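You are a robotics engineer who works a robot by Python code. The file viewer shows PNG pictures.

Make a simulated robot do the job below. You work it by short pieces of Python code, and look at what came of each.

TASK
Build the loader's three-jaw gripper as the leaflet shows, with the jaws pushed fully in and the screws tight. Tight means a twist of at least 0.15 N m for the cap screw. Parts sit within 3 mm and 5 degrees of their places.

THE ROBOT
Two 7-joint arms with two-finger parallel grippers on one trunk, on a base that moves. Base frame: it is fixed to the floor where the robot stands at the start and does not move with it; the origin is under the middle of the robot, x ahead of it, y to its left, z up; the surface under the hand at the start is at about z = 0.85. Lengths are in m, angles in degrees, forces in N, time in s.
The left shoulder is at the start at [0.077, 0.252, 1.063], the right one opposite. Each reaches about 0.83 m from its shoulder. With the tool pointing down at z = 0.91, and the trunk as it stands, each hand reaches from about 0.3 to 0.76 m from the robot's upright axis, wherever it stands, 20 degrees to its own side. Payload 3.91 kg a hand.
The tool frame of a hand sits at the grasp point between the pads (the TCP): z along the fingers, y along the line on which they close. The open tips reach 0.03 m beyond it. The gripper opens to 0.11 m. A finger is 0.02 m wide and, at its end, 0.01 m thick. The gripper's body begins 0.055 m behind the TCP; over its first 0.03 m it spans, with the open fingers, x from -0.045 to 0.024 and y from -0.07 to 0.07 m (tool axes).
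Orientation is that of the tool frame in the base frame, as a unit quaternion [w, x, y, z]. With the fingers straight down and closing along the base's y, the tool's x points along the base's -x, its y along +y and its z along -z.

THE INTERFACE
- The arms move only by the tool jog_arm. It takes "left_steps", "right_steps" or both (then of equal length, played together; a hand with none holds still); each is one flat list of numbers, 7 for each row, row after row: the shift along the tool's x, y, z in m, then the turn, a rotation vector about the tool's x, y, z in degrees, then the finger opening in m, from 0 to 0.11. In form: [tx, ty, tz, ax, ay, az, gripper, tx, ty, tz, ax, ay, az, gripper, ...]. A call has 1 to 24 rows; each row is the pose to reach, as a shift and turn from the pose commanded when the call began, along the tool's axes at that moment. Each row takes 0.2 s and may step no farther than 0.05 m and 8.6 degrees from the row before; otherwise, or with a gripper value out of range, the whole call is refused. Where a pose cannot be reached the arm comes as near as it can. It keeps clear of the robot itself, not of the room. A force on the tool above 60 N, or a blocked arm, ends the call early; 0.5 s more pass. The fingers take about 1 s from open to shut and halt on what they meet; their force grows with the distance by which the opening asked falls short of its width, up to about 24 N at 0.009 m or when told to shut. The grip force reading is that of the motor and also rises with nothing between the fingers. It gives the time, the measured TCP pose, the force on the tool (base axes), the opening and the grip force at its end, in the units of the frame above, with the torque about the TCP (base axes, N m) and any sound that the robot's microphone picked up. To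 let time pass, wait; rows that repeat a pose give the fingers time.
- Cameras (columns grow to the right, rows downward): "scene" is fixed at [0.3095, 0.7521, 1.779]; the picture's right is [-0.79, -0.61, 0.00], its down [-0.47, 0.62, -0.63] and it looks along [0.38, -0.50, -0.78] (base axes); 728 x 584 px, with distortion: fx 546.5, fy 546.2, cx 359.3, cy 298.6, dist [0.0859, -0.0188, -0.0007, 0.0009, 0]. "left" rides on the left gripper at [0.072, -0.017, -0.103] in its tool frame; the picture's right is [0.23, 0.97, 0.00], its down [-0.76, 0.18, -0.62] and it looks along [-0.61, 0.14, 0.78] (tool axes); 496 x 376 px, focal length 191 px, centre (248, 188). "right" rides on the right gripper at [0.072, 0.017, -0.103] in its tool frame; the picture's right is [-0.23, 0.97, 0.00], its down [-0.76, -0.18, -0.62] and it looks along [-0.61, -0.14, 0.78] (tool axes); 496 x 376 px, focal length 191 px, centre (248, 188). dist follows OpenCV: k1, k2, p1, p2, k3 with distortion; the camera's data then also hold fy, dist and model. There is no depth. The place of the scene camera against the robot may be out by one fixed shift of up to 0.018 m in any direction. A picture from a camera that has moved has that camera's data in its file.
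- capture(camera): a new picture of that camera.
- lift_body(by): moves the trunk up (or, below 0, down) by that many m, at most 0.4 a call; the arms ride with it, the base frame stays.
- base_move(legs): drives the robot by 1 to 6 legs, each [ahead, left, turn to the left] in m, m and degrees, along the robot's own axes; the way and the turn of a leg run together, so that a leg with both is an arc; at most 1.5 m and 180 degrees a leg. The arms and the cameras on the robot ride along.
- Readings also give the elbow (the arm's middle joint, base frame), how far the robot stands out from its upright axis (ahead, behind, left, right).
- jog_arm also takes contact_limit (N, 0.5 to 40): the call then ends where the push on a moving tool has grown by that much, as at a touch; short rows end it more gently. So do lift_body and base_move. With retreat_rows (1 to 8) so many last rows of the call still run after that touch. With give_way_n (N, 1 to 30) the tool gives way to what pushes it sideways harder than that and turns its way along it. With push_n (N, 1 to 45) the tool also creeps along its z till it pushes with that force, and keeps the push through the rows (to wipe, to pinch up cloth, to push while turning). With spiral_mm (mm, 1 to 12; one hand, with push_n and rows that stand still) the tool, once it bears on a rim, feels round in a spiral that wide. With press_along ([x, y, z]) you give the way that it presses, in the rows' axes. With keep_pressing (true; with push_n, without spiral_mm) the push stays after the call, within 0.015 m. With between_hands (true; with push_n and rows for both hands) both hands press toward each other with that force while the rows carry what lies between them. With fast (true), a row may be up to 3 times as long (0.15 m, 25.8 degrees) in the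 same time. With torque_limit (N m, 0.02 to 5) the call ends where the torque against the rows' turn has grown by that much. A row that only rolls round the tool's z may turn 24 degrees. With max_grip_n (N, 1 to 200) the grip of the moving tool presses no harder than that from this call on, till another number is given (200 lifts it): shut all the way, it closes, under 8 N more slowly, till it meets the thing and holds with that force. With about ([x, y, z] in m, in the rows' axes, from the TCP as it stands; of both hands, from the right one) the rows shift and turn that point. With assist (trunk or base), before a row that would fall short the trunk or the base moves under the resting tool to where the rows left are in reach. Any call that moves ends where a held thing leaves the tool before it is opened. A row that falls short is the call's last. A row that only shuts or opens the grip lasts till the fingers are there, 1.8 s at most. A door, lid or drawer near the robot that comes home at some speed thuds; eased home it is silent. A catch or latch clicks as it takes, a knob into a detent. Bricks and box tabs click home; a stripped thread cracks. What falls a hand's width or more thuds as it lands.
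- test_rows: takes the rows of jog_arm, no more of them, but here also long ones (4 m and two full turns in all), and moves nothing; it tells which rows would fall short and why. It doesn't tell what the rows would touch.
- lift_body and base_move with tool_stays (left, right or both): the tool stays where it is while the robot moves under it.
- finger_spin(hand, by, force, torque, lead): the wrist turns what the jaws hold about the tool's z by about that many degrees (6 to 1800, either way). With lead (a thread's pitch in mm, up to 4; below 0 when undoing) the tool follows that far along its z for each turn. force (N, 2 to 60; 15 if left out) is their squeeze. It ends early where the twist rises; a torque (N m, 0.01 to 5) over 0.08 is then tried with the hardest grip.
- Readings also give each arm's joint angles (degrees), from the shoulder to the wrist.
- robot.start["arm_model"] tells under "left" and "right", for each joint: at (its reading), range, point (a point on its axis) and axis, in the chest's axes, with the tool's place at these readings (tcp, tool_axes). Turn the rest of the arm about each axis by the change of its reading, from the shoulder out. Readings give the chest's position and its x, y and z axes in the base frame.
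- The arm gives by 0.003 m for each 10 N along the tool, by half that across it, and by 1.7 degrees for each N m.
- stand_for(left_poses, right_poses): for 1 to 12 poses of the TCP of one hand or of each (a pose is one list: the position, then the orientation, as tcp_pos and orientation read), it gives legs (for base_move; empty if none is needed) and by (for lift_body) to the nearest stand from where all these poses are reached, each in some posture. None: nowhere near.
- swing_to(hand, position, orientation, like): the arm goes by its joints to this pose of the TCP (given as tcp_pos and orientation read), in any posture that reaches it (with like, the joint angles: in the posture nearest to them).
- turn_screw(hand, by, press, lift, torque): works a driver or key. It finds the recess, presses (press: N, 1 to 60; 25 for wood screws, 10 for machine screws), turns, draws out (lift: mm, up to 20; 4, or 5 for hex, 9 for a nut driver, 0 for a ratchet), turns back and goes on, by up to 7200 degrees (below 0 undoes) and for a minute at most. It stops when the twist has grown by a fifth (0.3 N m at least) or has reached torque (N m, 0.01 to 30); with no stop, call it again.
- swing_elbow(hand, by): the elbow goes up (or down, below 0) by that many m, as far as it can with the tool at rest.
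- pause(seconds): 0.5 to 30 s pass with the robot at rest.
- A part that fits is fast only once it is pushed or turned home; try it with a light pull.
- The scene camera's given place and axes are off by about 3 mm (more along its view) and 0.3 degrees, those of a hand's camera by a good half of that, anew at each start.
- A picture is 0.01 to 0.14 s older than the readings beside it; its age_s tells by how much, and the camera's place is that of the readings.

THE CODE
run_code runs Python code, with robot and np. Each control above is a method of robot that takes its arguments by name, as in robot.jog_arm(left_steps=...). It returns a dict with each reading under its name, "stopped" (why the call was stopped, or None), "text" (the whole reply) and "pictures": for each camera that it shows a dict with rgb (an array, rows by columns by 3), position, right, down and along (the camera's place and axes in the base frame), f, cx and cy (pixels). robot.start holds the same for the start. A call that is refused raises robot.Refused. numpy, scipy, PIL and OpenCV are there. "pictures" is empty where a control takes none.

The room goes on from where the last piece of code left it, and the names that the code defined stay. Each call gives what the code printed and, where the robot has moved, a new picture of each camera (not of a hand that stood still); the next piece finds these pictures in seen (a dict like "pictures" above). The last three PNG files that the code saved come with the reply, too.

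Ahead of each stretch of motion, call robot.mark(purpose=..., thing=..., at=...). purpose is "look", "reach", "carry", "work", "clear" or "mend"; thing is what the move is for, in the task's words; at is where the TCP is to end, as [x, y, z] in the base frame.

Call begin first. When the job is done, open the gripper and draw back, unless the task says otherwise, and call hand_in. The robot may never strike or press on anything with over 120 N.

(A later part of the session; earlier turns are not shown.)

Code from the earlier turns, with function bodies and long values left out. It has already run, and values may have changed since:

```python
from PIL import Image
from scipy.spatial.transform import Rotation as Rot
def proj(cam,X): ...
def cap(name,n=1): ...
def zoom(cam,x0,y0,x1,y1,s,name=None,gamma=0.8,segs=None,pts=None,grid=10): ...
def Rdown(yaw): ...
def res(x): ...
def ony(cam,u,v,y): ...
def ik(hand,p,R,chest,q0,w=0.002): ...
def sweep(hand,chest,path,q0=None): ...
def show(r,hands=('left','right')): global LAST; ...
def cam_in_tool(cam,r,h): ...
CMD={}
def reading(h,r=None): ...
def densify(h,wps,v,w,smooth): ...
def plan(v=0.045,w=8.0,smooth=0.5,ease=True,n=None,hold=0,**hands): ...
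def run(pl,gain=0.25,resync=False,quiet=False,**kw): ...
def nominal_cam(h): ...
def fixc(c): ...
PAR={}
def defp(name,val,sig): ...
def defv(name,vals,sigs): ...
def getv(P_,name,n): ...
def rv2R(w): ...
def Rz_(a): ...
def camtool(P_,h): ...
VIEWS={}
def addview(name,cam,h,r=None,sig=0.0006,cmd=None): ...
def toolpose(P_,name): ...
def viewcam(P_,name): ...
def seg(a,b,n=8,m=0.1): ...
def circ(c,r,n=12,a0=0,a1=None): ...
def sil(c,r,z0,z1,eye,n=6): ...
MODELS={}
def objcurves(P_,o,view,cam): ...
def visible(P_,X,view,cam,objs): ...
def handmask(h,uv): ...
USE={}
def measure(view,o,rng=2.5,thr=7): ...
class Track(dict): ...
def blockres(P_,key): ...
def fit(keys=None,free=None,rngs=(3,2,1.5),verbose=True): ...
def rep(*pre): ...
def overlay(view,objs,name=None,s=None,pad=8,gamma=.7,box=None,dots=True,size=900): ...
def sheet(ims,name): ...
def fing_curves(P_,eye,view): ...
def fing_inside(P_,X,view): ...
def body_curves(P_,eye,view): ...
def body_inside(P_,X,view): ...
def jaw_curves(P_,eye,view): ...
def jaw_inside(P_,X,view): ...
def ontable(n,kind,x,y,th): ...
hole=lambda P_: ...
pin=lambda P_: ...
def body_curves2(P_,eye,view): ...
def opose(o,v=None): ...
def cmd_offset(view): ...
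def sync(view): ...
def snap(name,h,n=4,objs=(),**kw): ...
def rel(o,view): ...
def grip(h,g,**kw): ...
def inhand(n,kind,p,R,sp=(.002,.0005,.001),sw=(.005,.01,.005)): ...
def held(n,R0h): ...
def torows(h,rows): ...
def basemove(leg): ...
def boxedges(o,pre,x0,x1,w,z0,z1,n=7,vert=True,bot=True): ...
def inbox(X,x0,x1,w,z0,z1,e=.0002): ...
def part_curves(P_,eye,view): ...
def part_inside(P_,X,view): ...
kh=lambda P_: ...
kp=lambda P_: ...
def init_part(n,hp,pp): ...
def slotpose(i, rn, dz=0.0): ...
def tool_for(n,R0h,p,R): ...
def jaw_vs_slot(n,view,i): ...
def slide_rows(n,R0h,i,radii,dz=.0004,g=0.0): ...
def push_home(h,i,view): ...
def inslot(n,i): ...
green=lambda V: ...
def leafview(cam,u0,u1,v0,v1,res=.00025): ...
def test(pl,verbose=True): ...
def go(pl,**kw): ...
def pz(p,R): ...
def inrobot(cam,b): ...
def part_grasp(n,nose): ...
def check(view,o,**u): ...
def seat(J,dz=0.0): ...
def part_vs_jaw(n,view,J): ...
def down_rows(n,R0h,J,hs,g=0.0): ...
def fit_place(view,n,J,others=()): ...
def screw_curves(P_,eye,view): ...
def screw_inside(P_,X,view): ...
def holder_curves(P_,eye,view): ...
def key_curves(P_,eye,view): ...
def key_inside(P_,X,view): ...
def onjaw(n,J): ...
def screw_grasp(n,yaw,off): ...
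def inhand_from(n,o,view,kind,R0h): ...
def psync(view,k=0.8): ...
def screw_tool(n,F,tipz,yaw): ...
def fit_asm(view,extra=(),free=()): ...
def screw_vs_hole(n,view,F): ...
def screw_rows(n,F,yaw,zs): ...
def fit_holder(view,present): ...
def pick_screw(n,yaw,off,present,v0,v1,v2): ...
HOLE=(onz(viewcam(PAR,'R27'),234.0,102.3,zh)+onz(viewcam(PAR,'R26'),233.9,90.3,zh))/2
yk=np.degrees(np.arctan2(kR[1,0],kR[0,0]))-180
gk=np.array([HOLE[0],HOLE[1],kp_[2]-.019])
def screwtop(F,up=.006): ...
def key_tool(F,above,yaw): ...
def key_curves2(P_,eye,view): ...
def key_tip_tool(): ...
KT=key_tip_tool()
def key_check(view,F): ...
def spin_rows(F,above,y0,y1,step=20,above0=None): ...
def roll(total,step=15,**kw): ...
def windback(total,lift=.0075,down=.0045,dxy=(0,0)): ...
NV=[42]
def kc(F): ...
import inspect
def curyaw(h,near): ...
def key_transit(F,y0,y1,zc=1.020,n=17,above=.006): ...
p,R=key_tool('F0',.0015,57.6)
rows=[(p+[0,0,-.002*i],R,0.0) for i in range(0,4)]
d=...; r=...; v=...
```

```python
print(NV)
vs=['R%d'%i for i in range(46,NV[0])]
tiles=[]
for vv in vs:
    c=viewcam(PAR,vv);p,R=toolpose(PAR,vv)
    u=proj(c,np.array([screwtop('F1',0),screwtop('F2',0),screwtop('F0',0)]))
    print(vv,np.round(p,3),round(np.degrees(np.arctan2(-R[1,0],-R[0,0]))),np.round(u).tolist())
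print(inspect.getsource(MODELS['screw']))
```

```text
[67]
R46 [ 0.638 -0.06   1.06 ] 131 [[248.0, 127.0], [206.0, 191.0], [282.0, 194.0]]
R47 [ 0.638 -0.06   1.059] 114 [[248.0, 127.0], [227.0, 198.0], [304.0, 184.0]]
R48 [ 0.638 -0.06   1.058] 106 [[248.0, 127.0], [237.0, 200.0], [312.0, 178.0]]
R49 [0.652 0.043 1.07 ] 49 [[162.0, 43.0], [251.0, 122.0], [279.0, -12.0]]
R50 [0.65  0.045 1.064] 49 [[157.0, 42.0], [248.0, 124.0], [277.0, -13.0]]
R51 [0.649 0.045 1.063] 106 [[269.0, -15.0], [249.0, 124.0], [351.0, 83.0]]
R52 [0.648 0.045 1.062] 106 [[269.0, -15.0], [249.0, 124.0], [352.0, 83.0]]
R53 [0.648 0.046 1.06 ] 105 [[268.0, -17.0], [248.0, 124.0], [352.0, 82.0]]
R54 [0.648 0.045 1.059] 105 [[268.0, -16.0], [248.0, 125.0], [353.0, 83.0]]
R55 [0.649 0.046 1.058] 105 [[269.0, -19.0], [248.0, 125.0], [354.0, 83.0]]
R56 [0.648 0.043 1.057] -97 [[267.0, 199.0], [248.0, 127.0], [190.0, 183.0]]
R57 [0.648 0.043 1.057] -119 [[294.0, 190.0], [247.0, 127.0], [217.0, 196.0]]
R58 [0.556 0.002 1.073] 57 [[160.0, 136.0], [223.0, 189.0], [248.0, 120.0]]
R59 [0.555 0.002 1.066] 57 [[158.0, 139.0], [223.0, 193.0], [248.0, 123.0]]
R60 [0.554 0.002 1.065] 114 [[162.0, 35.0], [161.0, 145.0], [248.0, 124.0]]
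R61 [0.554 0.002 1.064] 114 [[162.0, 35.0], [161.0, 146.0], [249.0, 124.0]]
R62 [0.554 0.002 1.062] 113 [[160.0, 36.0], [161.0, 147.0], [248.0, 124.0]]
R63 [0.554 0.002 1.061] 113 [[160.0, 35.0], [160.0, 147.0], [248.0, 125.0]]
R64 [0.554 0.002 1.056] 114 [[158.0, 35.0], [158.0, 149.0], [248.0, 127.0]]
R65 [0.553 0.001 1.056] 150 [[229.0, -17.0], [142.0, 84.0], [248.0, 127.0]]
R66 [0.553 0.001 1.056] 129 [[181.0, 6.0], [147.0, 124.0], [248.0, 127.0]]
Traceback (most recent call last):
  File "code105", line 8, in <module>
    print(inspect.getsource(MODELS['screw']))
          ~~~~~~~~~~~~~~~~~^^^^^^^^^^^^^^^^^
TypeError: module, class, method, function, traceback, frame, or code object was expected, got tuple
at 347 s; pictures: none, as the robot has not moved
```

```python
def headsegs(F,up):
    t=screwtop(F,up);a=np.radians(np.linspace(0,360,37));r_=PAR['s_hr']
    ring=np.column_stack([r_*np.cos(a),r_*np.sin(a),0*a])
    return [t+ring,t+ring-[0,0,PAR['s_hh']]]
tiles=[]
for vv,F in [('R58','F1'),('R59','F1'),('R62','F1'),('R64','F1'),('R47','F0'),('R51','F0')]:
    c=viewcam(PAR,vv);u=proj(c,np.array([screwtop(F,0)]))[0]
    a=zoom(c,u[0]-16,u[1]-16,u[0]+16,u[1]+16,9,grid=0,gamma=.6);b=zoom(c,u[0]-16,u[1]-16,u[0]+16,u[1]+16,9,grid=0,gamma=.6,segs=headsegs(F,0))
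    tiles.append(np.vstack([a,b]))
Image.fromarray(np.hstack(tiles)).save('a.png')
sc=cap('scene',6)
print(type(sc))
```

```text
<class 'dict'>
at 347 s; pictures: a.png
```

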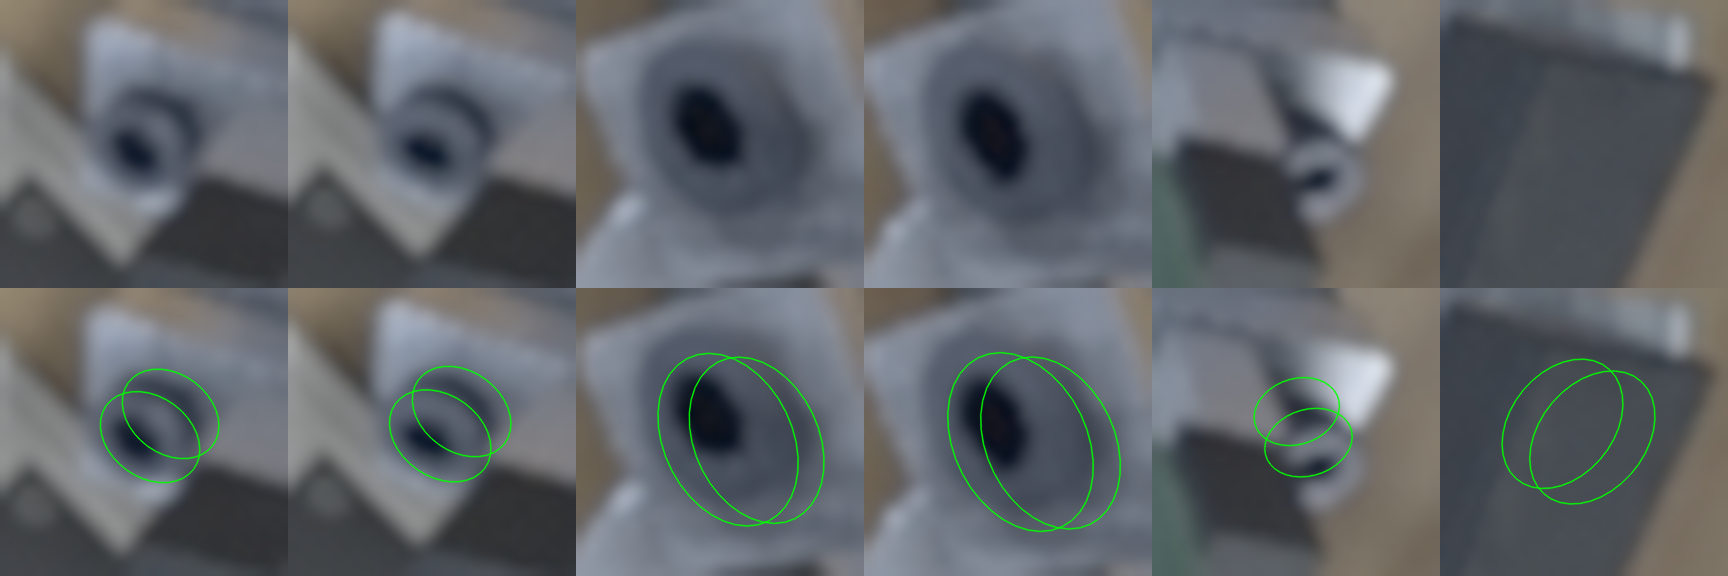

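```python
PAR0=dict(PAR)
vs=['R58','R59','R60','R62','R64','R65','R66']
keys=[k for k in USE if k[0] in vs and k[1] in ('body','F0','F1','F2')]
fit(keys,free=[v_+'_' for v_ in vs]+['F0_p','F1_p','F2_p'],rngs=(2.5,1.5),verbose=False)
for F in ['F0','F1','F2']:
    p,R=opose(F);d_=p[:2]-[PAR['b_x'],PAR['b_y']]
    print(F,np.round([PAR[F+'_p%d'%i]*1000 for i in range(3)],2),'radius',round(np.linalg.norm(d_)*1000,2),np.round(p,4))
for v_ in vs: USE[(v_,'SF1')]=dict(occ=['F1','hk'],mask=green(VIEWS[v_]))
for i in range(3): PAR['SF1_p%d'%i]=0.0
PAR['SF1_p2']=.001
ks=[(v_,'SF1') for v_ in ['R58','R59','R60','R62','R64']]
fit(ks,free=['SF1_'],rngs=(2.5,1.5),verbose=True)
print([PAR['SF1_p%d'%i] for i in range(3)])
overlay('R62',['F1','SF1','body'],'a.png',box=(125,5,215,105),s=9)
overlay('R58',['F1','SF1','body'],'b.png',box=(135,110,215,190),s=10)
```

```text
F0 [-1.39  0.49 -1.63] radius 61.24 [0.5532 0.0006 0.9433]
F1 [-0.15  0.18 -1.32] radius 59.81 [ 0.6385 -0.0599  0.9436]
F2 [-1.07 -0.48 -2.92] radius 60.48 [0.6487 0.0443 0.942 ]
{'R58/SF1': (27, 0.24), 'R59/SF1': (25, 0.26), 'R60/SF1': (7, 0.26), 'R62/SF1': (9, 0.24), 'R64/SF1': (11, 0.46)}
[np.float64(-0.00045223130487815136), np.float64(0.000490476019185733), np.float64(0.001266796442741843)]
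at 347 s; pictures: a.png, b.png
```

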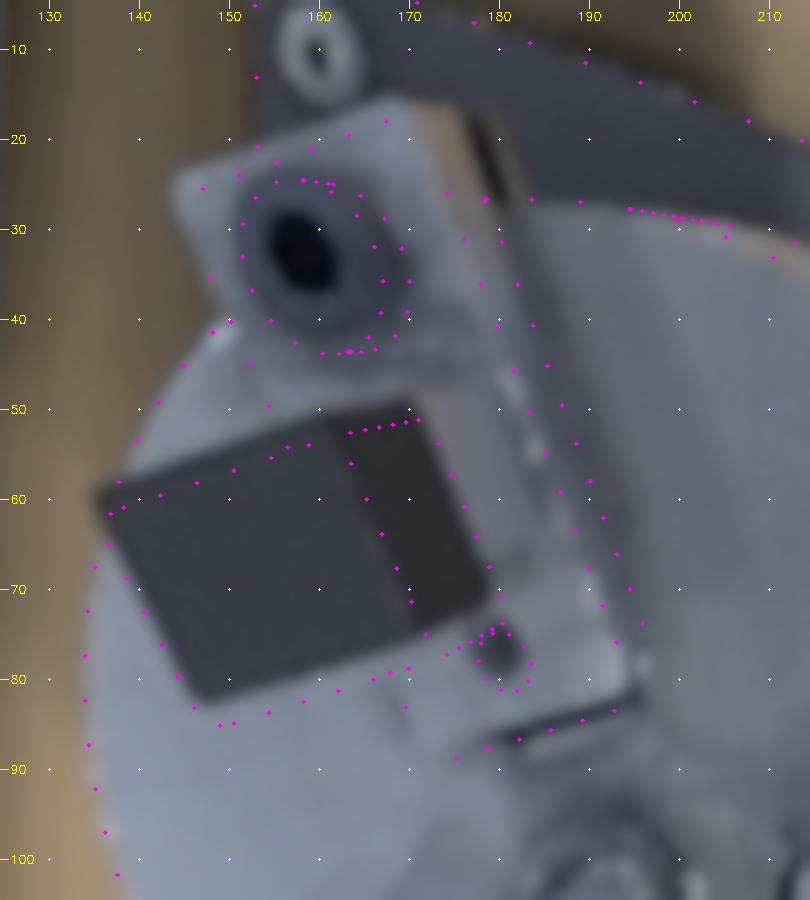

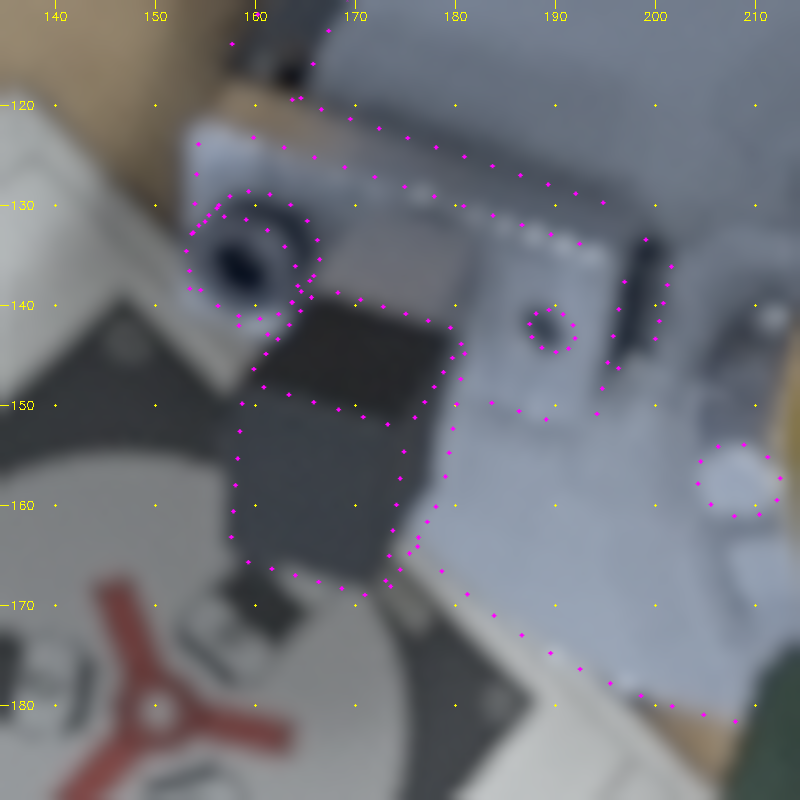

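```python
PAR.update(PAR0)
PAR['J1_r']+=.0017;PAR['J0_r']+=.0005;PAR['J2_r']+=.0003
vs=['R49','R50','R51','R53','R55','R58','R59','R60','R62','R64','R65','R66']
keys=[k for k in USE if k[0] in vs and k[1] in ('body','F0','F1','F2')]
for it in range(2): fit(keys,free=[v_+'_' for v_ in vs]+['J0_r','J1_r','J2_r'],rngs=(2.5,1.5),verbose=False)
for F in ['F0','F1','F2']:
    p,R=opose(F);d_=p[:2]-[PAR['b_x'],PAR['b_y']]
    print(F,round(PAR['J'+F[1]+'_r']*1000,2),'radius',round(np.linalg.norm(d_)*1000,2),np.round(p,4))
for i in range(3): PAR['SF1_p%d'%i]=0.0
PAR['SF1_p2']=.001
fit(ks,free=['SF1_'],rngs=(2.5,1.5),verbose=True)
print([PAR['SF1_p%d'%i] for i in range(3)])
overlay('R62',['F1','SF1','body'],'a.png',box=(125,5,215,105),s=9)
overlay('R58',['F1','SF1','body'],'b.png',box=(135,110,215,190),s=10)
overlay('R66',['F1','F0','F2','body'],'c.png',box=(120,0,280,160),s=6)
```

```text
F0 17.19 radius 61.44 [0.5529 0.0004 0.9424]
F1 17.89 radius 61.34 [ 0.639  -0.0614  0.9422]
F2 16.48 radius 60.33 [0.6486 0.0442 0.9424]
{'R58/SF1': (27, 0.28), 'R59/SF1': (25, 0.23), 'R60/SF1': (14, 0.18), 'R62/SF1': (20, 0.23), 'R64/SF1': (16, 0.26)}
[np.float64(-0.0002027552160565808), np.float64(-0.0007707563804227667), np.float64(-0.00056910687721715)]
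at 347 s; pictures: a.png, b.png, c.png
```

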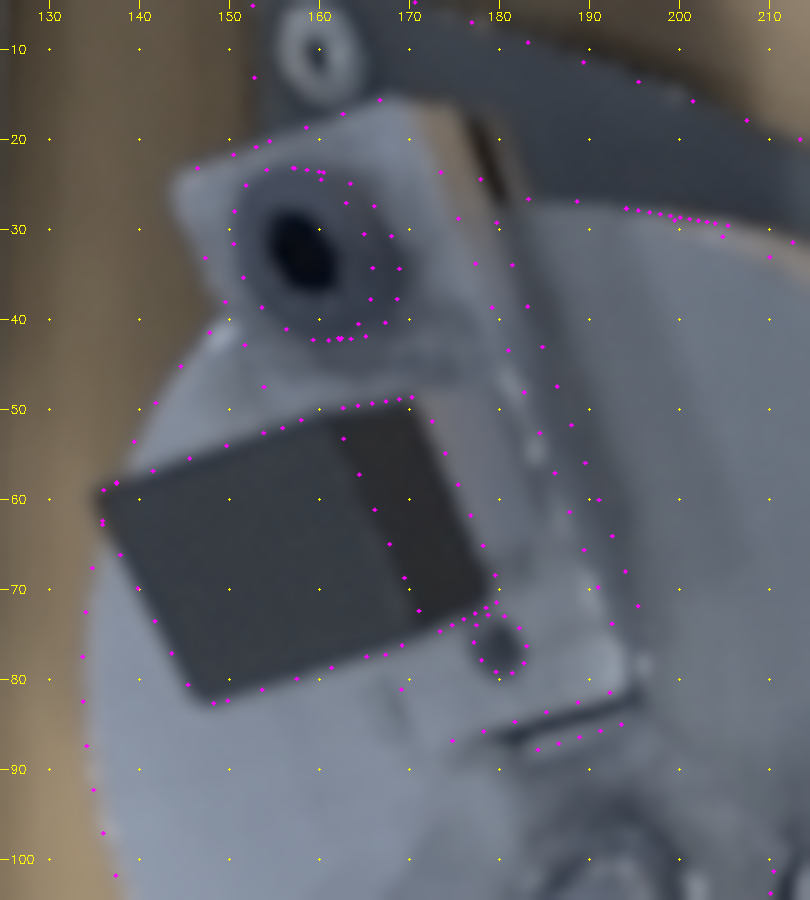

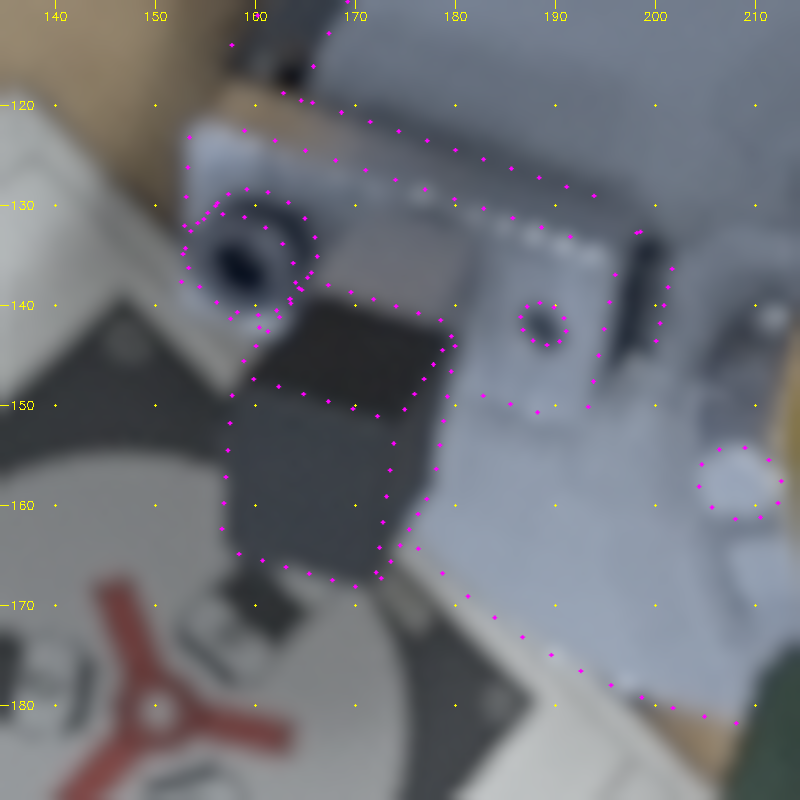

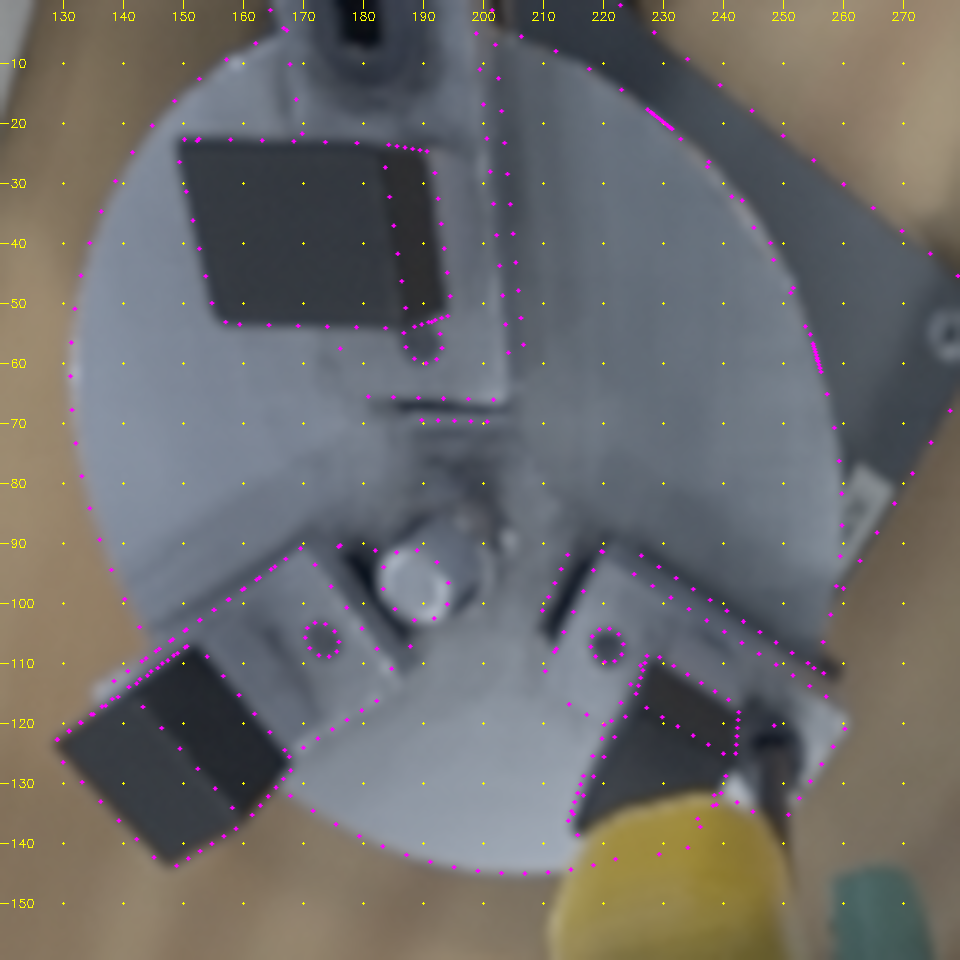

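```python
psync('R66',1.0)
p0,R0c=CMD['right'][:2];p0=p0.copy();t0=p0+R0c@KT
inw=-np.array([np.cos(PAR['b_th']),np.sin(PAR['b_th']),0])
Rn=Rot.from_rotvec([0,0,np.radians(4)]).as_matrix()@R0c
rows=[(t0+inw*s+[0,0,.002]-Rn@KT,Rn,0.0) for s in (.0003,.0015,.0028)]
robot.mark(purpose='work',thing='front jaw (push fully in)',at=[float(a) for a in rows[-1][0]])
r=run({'right':rows},contact_limit=8,gain=0)
d,v=kc('F0')
fit([k for k in USE if k[0]==v and k[1] in ('body','F0','F1','F2')],free=[v+'_','J0_r'],rngs=(3,2,1.5),verbose=False)
print(PAR['J0_r'],np.linalg.norm(opose('F0')[0][:2]-[PAR['b_x'],PAR['b_y']]))
overlay(v,['F1','F0','F2','body'],'c.png',box=(120,0,280,160),s=6)
```

```text
off mm [-0.68  0.33  0.62]
right rows 3 read-cmd mm [-0.5 -0.1 -2.8] deg [-0.37  0.54 -0.45]
t 347.9 stopped None base [0.1591, -0.0202, 0.2]
right [0.5548, 0.0007, 1.0557] yaw 132.35 z [-0.0073  0.0032 -1.    ] F [-2.5, 0.2, -0.4] T [0.02, 0.22, 0.04] gap 0.0176 23.9 q [164.4, 8.7, -106.0, 99.9, -48.3, 77.3, 128.0]
["right joints allow a turn about the tool's z of: [40.0, -310.0]"]
tip - head [  1.64  -0.95 -11.47] tool z [-0.0041  0.0054 -1.    ]
0.016296853823420963 0.060550938773449414
at 348 s; pictures: scene, right, c.png
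```

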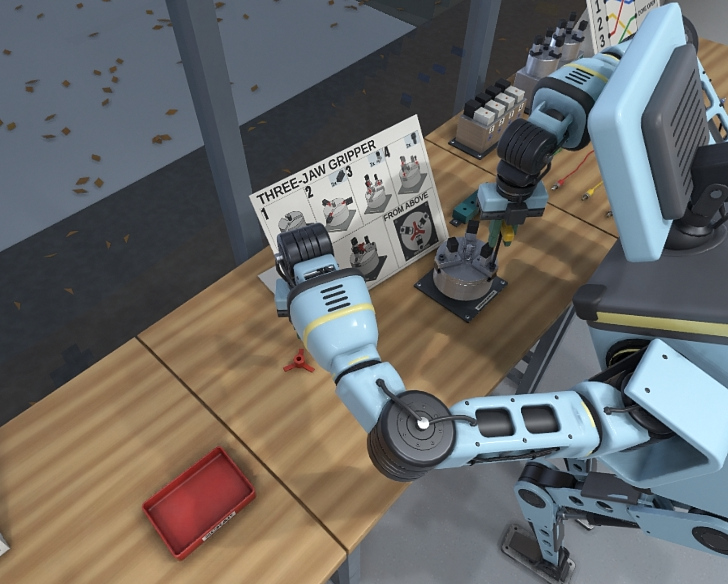

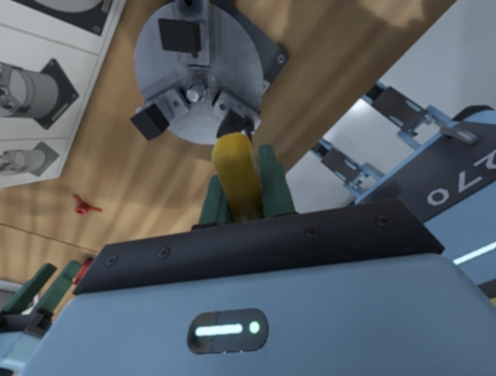

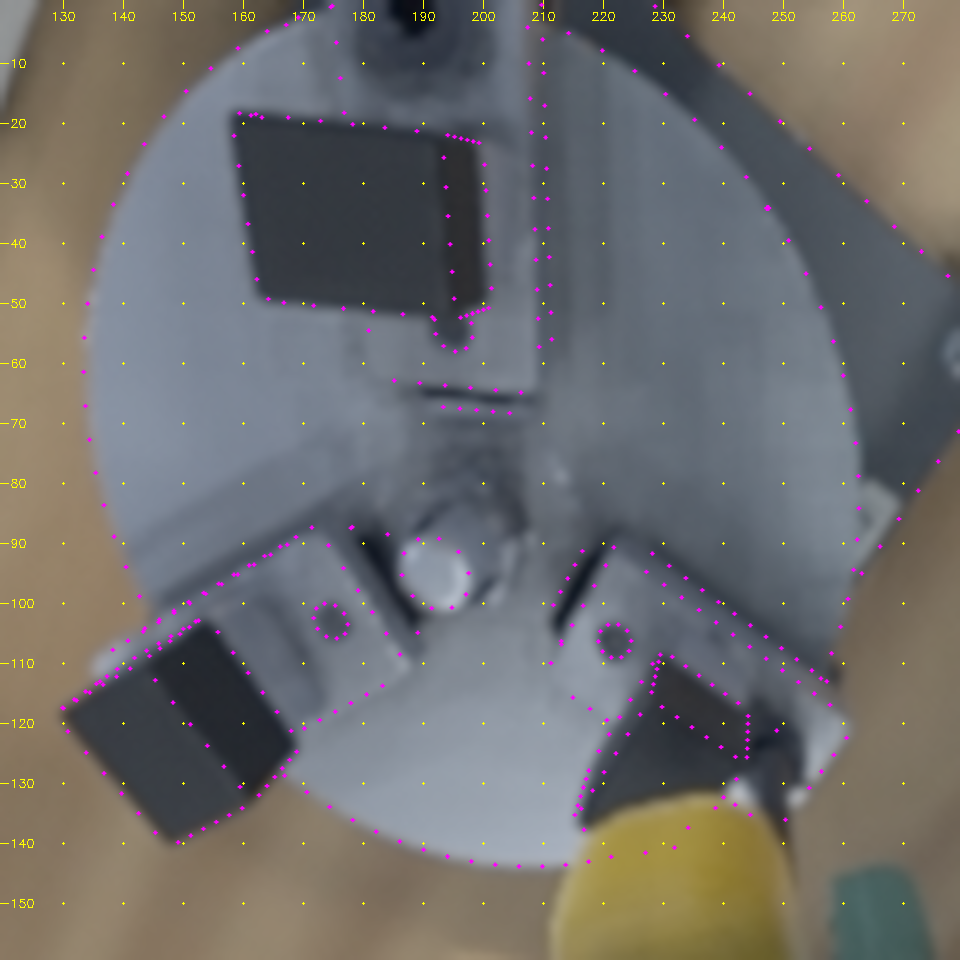

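```python
psync(v,1.0)
p0,R0c=CMD['right'][:2];t0=p0+R0c@KT;y0=curyaw('right',-228)
C=np.array([PAR['b_x'],PAR['b_y'],0]);a1=PAR['b_th']+np.radians(120);u1=np.array([np.cos(a1),np.sin(a1),0]);print(np.degrees(a1)-360)
def kw_(t,y): return (np.array(t)-Rdown(y)@KT,y,0.0)
e1=C+u1*.082
wps=[kw_(t0+[0,0,.009],y0),kw_(t0+[-.001,0,.022],y0+4),kw_([.556,-.040,.982],y0+20),kw_([.600,-.086,.978],y0+42),kw_(e1+[0,0,.968],-163),kw_(e1+[0,0,.951],-160)]
pl=plan(right=wps,v=.03,smooth=.3)
for p,R,g in pl['right']: print(np.round(p+R@KT,4),round(np.degrees(np.arctan2(-R[1,0],-R[0,0])),1))
robot.mark(purpose='reach',thing='far-right jaw',at=[float(a) for a in wps[-1][0]])
r=go(pl,gain=0)
d,v=kc('F1')
p,R=toolpose(PAR,v);t=p+R@KT;print('tip radius',(t-C)@u1,'side',np.cross(u1,t-C)[2],'z',t[2])
overlay(v,['F1','F0','F2','body'],'c.png',box=(160,40,340,200),s=5)
```

```text
off mm [-0.52 -0.11 -1.5 ]
-65.35684693621027
[ 0.5544 -0.0009  0.9703] 134.1
[ 0.5545 -0.0128  0.9799] 141.2
[ 0.5557 -0.0314  0.9813] 148.8
[ 0.5642 -0.0485  0.9812] 156.3
[ 0.5792 -0.0643  0.9799] 163.8
[ 0.5942 -0.0796  0.9785] 171.4
[ 0.6099 -0.0847  0.976 ] 178.9
[ 0.626  -0.0827  0.9726] -173.5
[ 0.6417 -0.0807  0.9689] -166.0
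[ 0.6479 -0.0799  0.9587] -161.6
[ 0.6483 -0.0798  0.951 ] -160.0
every row is in reach
right rows 11 read-cmd mm [ 1.3  1.1 -0.3] deg [-0.11 -0.02  0.04]
t 350.4 stopped None base [0.1592, -0.0202, 0.2]
right [0.6479, -0.0785, 1.0507] yaw -159.96 z [ 0.0003 -0.002  -1.    ] F [0.2, 0.8, -0.8] T [0.0, 0.0, -0.01] gap 0.0176 23.8 q [144.3, 20.3, -91.4, 92.1, -68.5, 95.8, 52.7]
["right joints allow a turn about the tool's z of: [130.0, -230.0]"]
tip - head [ 11.12 -17.42 -17.6 ] tool z [ 0.0005 -0.0021 -1.    ]
tip radius 0.08180807300401774 side 0.0021352756522400006 z 0.9511044145254876
at 350 s; pictures: scene, right, c.png
```

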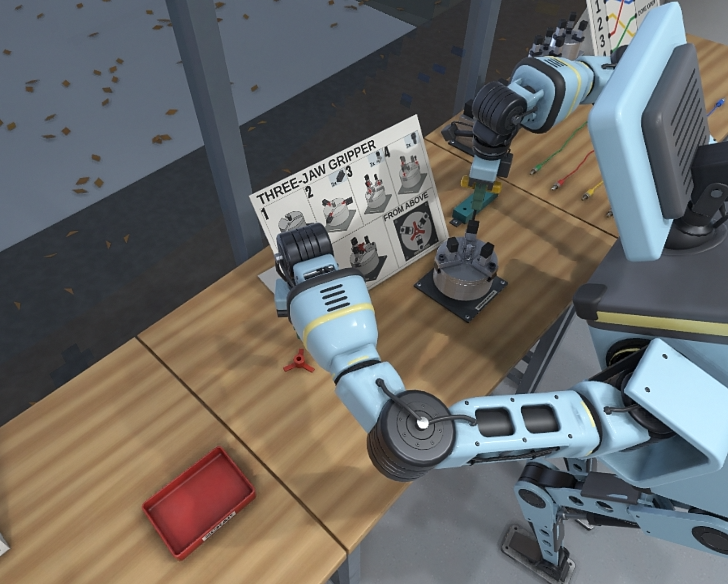

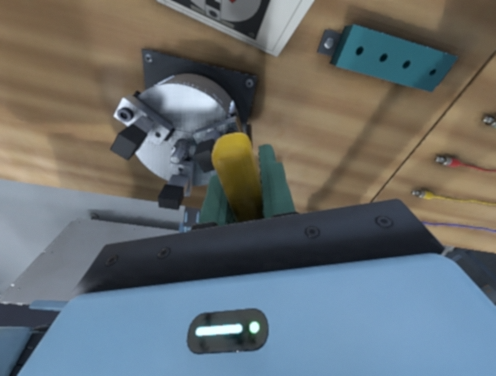

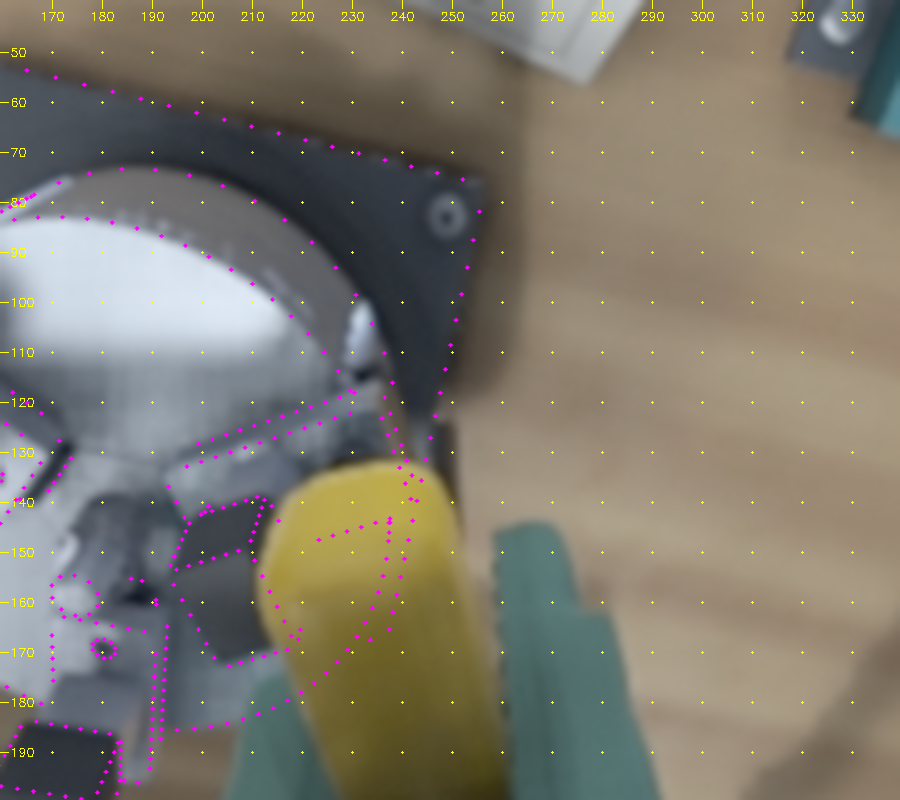

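```python
psync(v,1.0)
rows=[(C+u1*s+[0,0,.9505]-Rdown(-160)@KT,Rdown(-160),0.0) for s in (.0775,.0742,.0722,.0707,.0694)]
robot.mark(purpose='work',thing='far-right jaw (push fully in)',at=[float(a) for a in rows[-1][0]])
r=run({'right':rows},contact_limit=4.5,gain=0)
d,v=kc('F1')
fit([k for k in USE if k[0]==v and k[1] in ('body','F0','F1','F2')],free=[v+'_','J1_r'],rngs=(3,2,1.5),verbose=False)
print(PAR['J1_r'],np.linalg.norm(opose('F1')[0][:2]-[PAR['b_x'],PAR['b_y']]))
p,R=toolpose(PAR,v);t=p+R@KT;print('tip radius',(t-C)@u1,'side',np.cross(u1,t-C)[2],'z',t[2])
overlay(v,['F1','F0','F2','body'],'c.png',box=(130,60,280,210),s=6)
print(HOLE,gk,yk)
```

```text
off mm [1.82 1.27 0.1 ]
right rows 5 read-cmd mm [-0.5 -0.7 -0.9] deg [-0.25  0.07 -0.08]
t 351.9 stopped None base [0.1592, -0.0203, 0.2]
right [0.6408, -0.0689, 1.0496] yaw -160.08 z [-0.0013 -0.0043 -1.    ] F [0.9, -1.8, 0.2] T [-0.26, -0.01, -0.01] gap 0.0174 24.1 q [144.4, 19.1, -91.2, 92.5, -68.1, 95.6, 54.4]
["right joints allow a turn about the tool's z of: [130.0, -230.0]"]
tip - head [  4.39  -8.77 -18.05] tool z [-0.0014 -0.0047 -1.    ]
0.016130254629021512 0.059580122436299454
tip radius 0.07119427171911505 side -0.00045776312614196485 z 0.9506750402180404
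[ 0.7159 -0.3035  0.8756] [ 0.7159 -0.3028  0.9501] -185.8119840688432
at 352 s; pictures: scene, right, c.png
```

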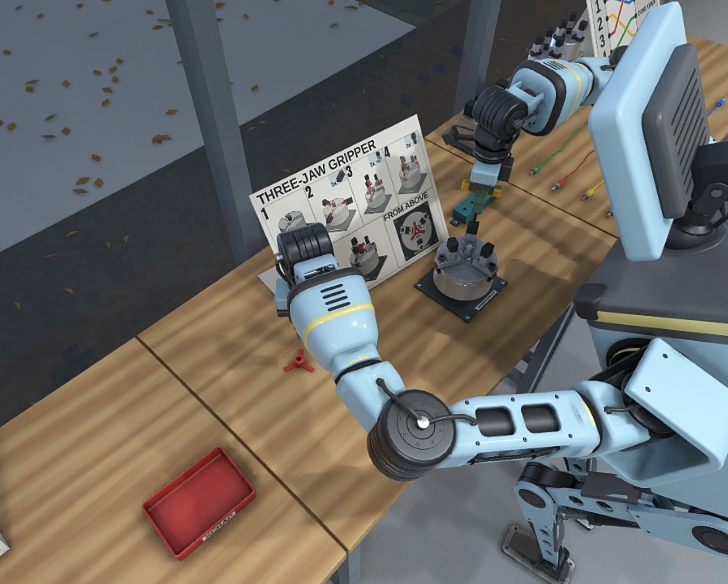

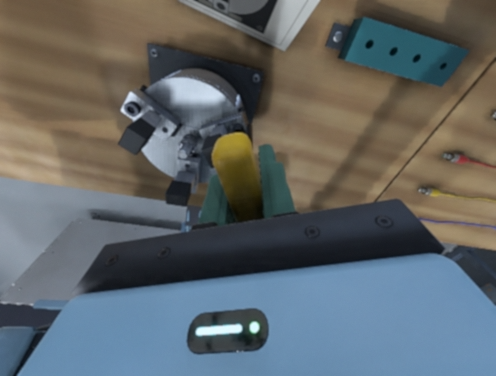

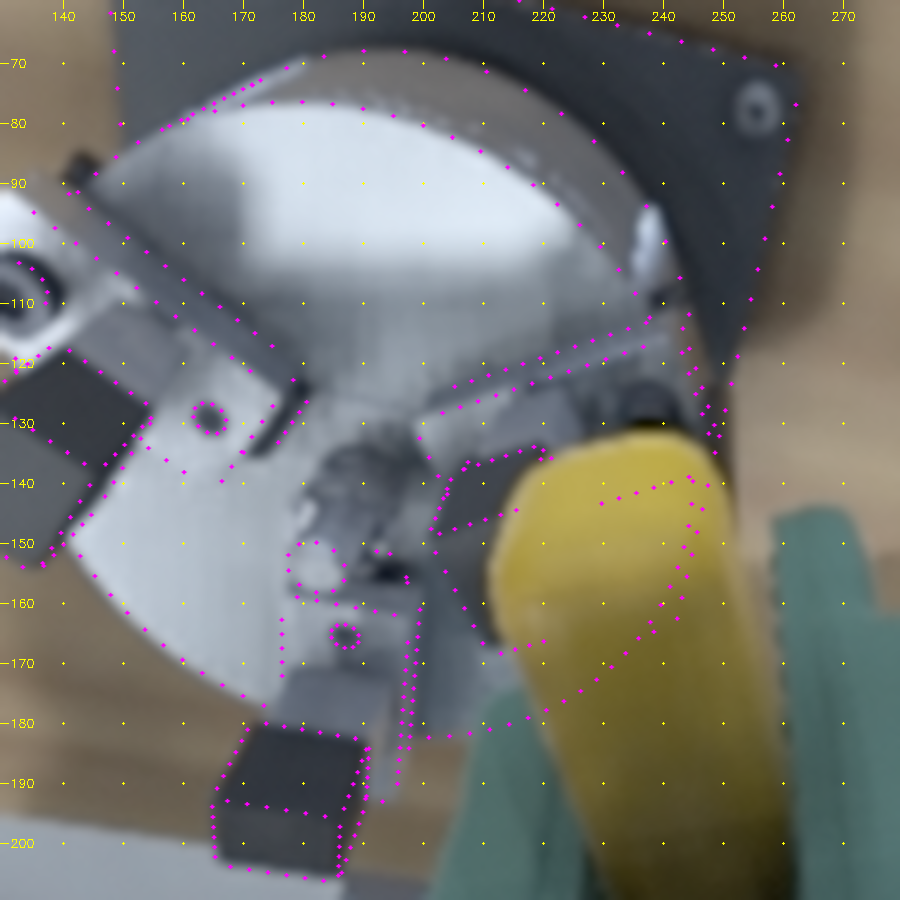

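```python
psync(v,.8)
p0,R0c=CMD['right'][:2];t0=p0+R0c@KT
wps=[kw_(t0+u1*.02+[0,0,.002],-160),kw_([.690,-.20,.935],-175),kw_(HOLE+[0,0,.028],yk),kw_(HOLE+[0,0,.012],yk)]
pl=plan(right=wps,v=.042,smooth=.4)
robot.mark(purpose='carry',thing='hex key',at=[float(a) for a in wps[-1][0]])
r=go(pl,gain=0)
v='R%d'%NV[0];NV[0]+=1;snap(v,'right')
USE[(v,'holder')]=dict(occ=['hk'],mask=green(VIEWS[v]))
fit([(v,'holder')],free=[v+'_'],rngs=(3,2,1.5))
p,R=toolpose(PAR,v);print('tip-hole',np.round((p+R@KT-HOLE)*1000,2),R[:,2])
overlay(v,['holder','hk'],'a.png',box=(150,50,350,200),s=5)
c=viewcam(PAR,'L30');zoom(c,230,90,320,180,10,'b.png')
```

```text
off mm [ 0.47 -1.33  0.18]
every row is in reach
right rows 8 read-cmd mm [-0.4  0.3 -3.2] deg [ 0.33 -0.25 -0.03]
t 353.8 stopped None base [0.1592, -0.0202, 0.2]
right [0.714, -0.3022, 0.9843] yaw 174.15 z [ 0.0043  0.0058 -1.    ] F [-0.2, -0.6, -1.4] T [0.01, -0.04, -0.01] gap 0.0174 23.8 q [140.1, 46.5, -99.7, 91.0, -77.2, 93.2, 49.7]
["right joints allow a turn about the tool's z of: [120.0, -220.0]"]
{'R70/holder': (39, 0.07)}
tip-hole [0.33 0.89 9.54] [ 0.004   0.0074 -1.    ]
at 354 s; pictures: scene, right, a.png, b.png
```

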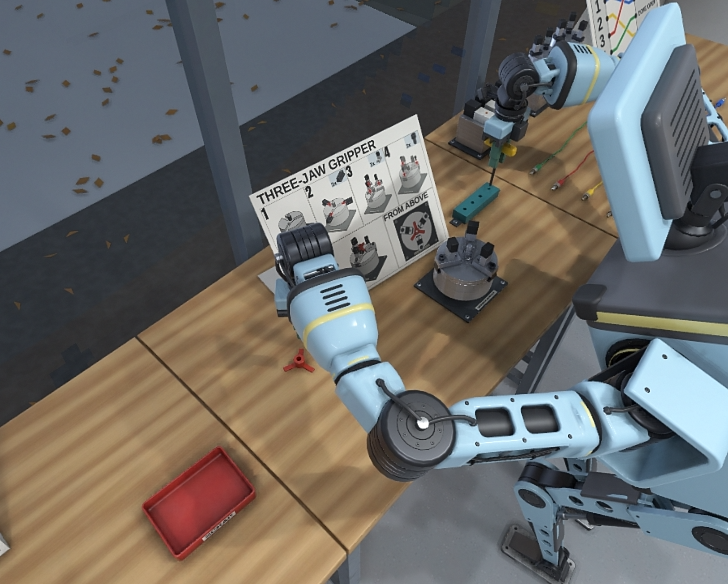

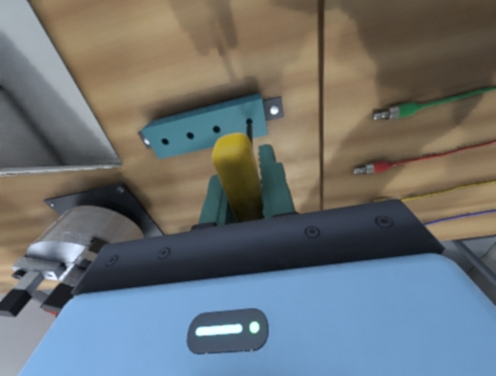

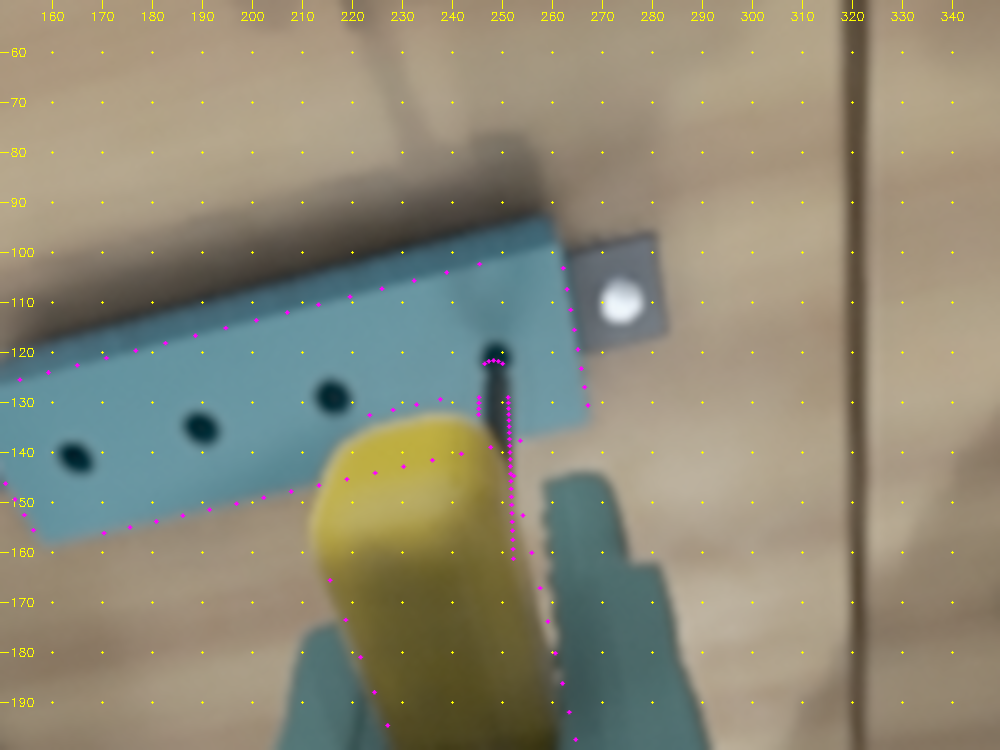

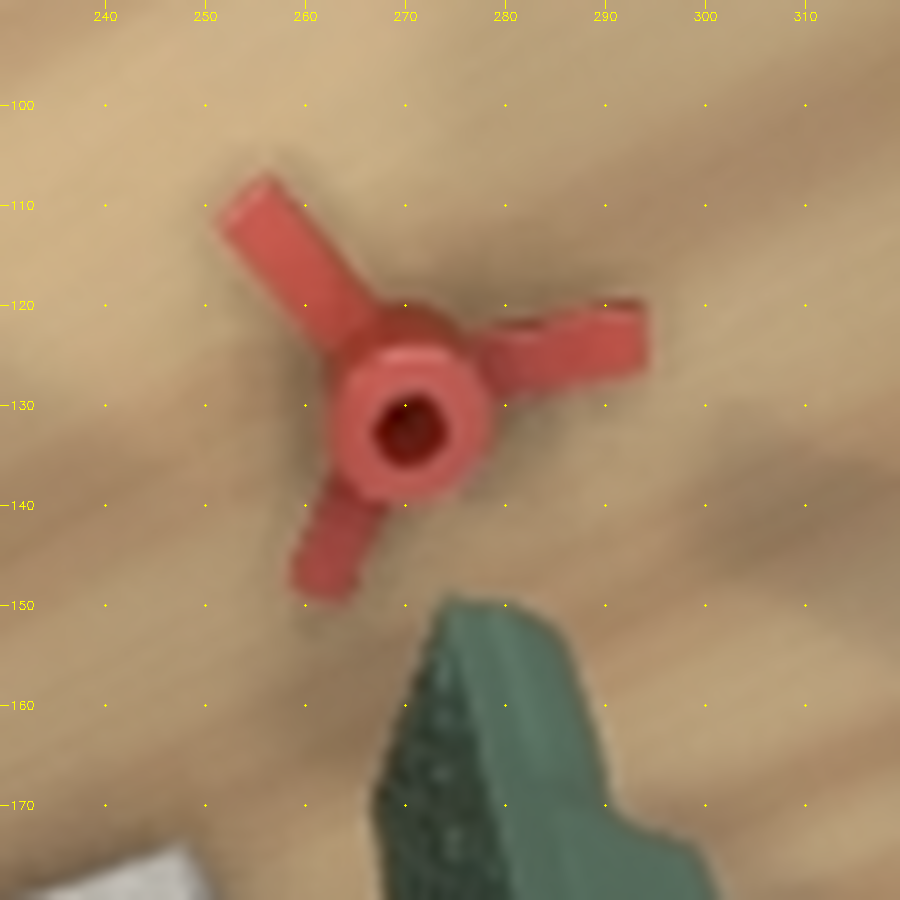

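```python
psync(v,.9)
rows=[(HOLE+[0,0,z]-Rdown(yk)@KT,Rdown(yk),0.0) for z in (.005,.001,-.003,-.008,-.013,-.018,-.0215,-.024)]
robot.mark(purpose='carry',thing='hex key',at=[float(a) for a in rows[-1][0]])
r=run({'right':rows},contact_limit=6,gain=0)
v='R%d'%NV[0];NV[0]+=1;snap(v,'right')
USE[(v,'holder')]=dict(occ=['hk'],mask=green(VIEWS[v]))
fit([(v,'holder')],free=[v+'_'],rngs=(3,2,1.5))
p,R=toolpose(PAR,v);print('tip-hole',np.round((p+R@KT-HOLE)*1000,2),R[:,2])
print(MODELS['screw'])
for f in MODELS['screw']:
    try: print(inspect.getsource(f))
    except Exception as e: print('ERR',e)
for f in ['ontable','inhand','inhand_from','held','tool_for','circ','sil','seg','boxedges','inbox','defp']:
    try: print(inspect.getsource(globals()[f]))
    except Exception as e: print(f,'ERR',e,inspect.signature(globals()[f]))
```

```text
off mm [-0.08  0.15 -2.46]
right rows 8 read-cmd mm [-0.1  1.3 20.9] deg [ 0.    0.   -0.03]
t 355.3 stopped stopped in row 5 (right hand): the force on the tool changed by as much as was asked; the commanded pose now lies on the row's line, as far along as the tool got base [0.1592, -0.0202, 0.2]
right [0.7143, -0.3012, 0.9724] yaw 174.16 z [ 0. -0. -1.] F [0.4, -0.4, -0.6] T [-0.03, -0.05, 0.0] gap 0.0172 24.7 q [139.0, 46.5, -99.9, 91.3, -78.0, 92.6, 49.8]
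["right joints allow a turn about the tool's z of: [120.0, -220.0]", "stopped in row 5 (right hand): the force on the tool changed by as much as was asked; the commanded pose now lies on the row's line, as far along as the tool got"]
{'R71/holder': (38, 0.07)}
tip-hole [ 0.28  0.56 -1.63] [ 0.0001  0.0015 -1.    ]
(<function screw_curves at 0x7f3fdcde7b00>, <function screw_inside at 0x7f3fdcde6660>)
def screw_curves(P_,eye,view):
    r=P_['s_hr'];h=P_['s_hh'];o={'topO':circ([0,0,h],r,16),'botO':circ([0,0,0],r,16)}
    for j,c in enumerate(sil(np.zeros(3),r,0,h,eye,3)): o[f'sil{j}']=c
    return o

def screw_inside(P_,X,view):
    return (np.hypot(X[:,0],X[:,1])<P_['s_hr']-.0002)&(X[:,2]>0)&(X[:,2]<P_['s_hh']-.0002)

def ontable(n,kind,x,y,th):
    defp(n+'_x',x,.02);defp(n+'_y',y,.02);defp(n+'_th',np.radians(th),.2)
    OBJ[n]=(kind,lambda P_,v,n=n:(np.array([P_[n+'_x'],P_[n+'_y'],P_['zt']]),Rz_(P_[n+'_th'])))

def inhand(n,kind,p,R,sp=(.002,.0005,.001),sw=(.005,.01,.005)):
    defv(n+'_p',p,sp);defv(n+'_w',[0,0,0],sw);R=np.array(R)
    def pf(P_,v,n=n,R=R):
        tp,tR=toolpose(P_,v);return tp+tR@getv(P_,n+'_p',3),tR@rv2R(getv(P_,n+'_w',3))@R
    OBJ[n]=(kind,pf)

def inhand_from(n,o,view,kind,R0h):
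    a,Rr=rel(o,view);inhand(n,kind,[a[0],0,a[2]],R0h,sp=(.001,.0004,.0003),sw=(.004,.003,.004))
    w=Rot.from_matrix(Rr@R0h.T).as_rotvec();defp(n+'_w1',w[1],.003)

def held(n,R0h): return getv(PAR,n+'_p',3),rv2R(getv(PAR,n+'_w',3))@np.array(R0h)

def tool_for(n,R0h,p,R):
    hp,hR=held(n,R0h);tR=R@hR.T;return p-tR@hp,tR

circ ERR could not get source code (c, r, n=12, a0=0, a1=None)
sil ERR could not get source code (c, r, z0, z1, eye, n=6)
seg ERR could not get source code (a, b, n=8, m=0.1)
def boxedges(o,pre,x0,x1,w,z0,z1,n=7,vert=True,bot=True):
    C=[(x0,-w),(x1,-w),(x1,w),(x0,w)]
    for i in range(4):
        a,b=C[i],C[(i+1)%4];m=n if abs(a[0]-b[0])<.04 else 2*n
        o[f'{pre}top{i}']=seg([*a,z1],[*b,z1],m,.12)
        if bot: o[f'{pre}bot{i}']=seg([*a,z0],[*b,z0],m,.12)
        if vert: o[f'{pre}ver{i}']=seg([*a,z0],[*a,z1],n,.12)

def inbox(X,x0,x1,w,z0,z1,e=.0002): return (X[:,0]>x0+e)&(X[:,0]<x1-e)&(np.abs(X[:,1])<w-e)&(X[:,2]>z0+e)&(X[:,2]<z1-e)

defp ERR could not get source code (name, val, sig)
at 355 s; pictures: scene, right
```

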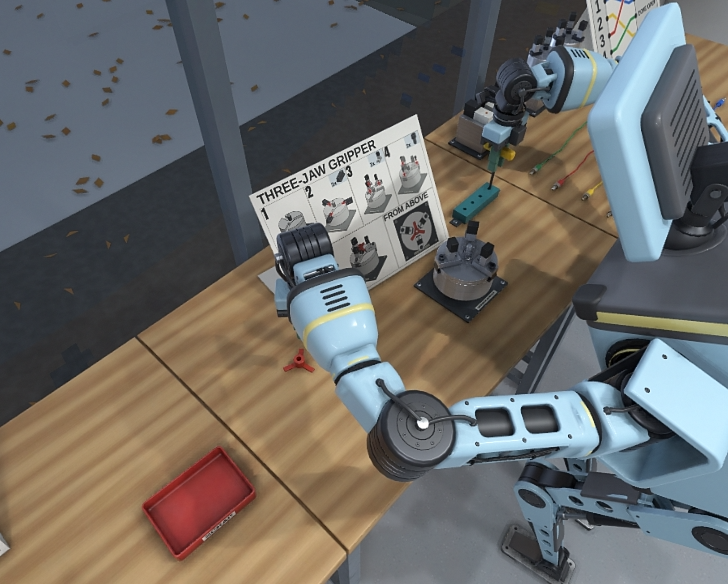

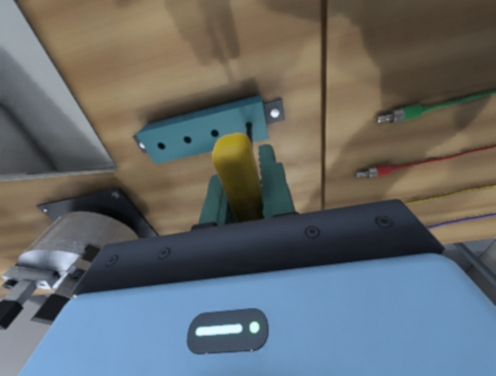

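```python
def holering(r_=.0038): 
    a=np.radians(np.linspace(0,360,25));return HOLE+np.column_stack([r_*np.cos(a),r_*np.sin(a),0*a])
tiles=[]
for vv in ['R70',v]:
    c=viewcam(PAR,vv);p,R=toolpose(PAR,vv)
    tip=p+R@KT
    a=zoom(c,232,110,266,144,20,gamma=.6,grid=10);b=zoom(c,232,110,266,144,20,gamma=.6,segs=[holering(),np.array([tip,tip-R[:,2]*.03])],grid=0)
    tiles.append(np.vstack([a,b]))
    print(proj(c,np.array([HOLE,HOLE+[.001,0,0],HOLE+[0,.001,0],tip])))
Image.fromarray(np.hstack(tiles)).save('a.png')
print({k:round(float(x),4) for k,x in PAR.items() if k.startswith(('h_','ho','key','ky'))})
```

```text
[[249.124  121.2846]
 [248.8348 120.4245]
 [248.2667 121.5754]
 [248.2385 124.3552]]
[[248.8277 124.9844]
 [248.5256 124.0989]
 [247.9334 125.2856]
 [248.2385 124.3552]]
{'key_p0': 0.7156, 'key_p1': -0.2984, 'key_p2': 0.9691, 'key_w0': -0.0349, 'key_w1': -0.0055, 'key_w2': -0.0143, 'key_th': -0.0873}
at 355 s; pictures: a.png
```

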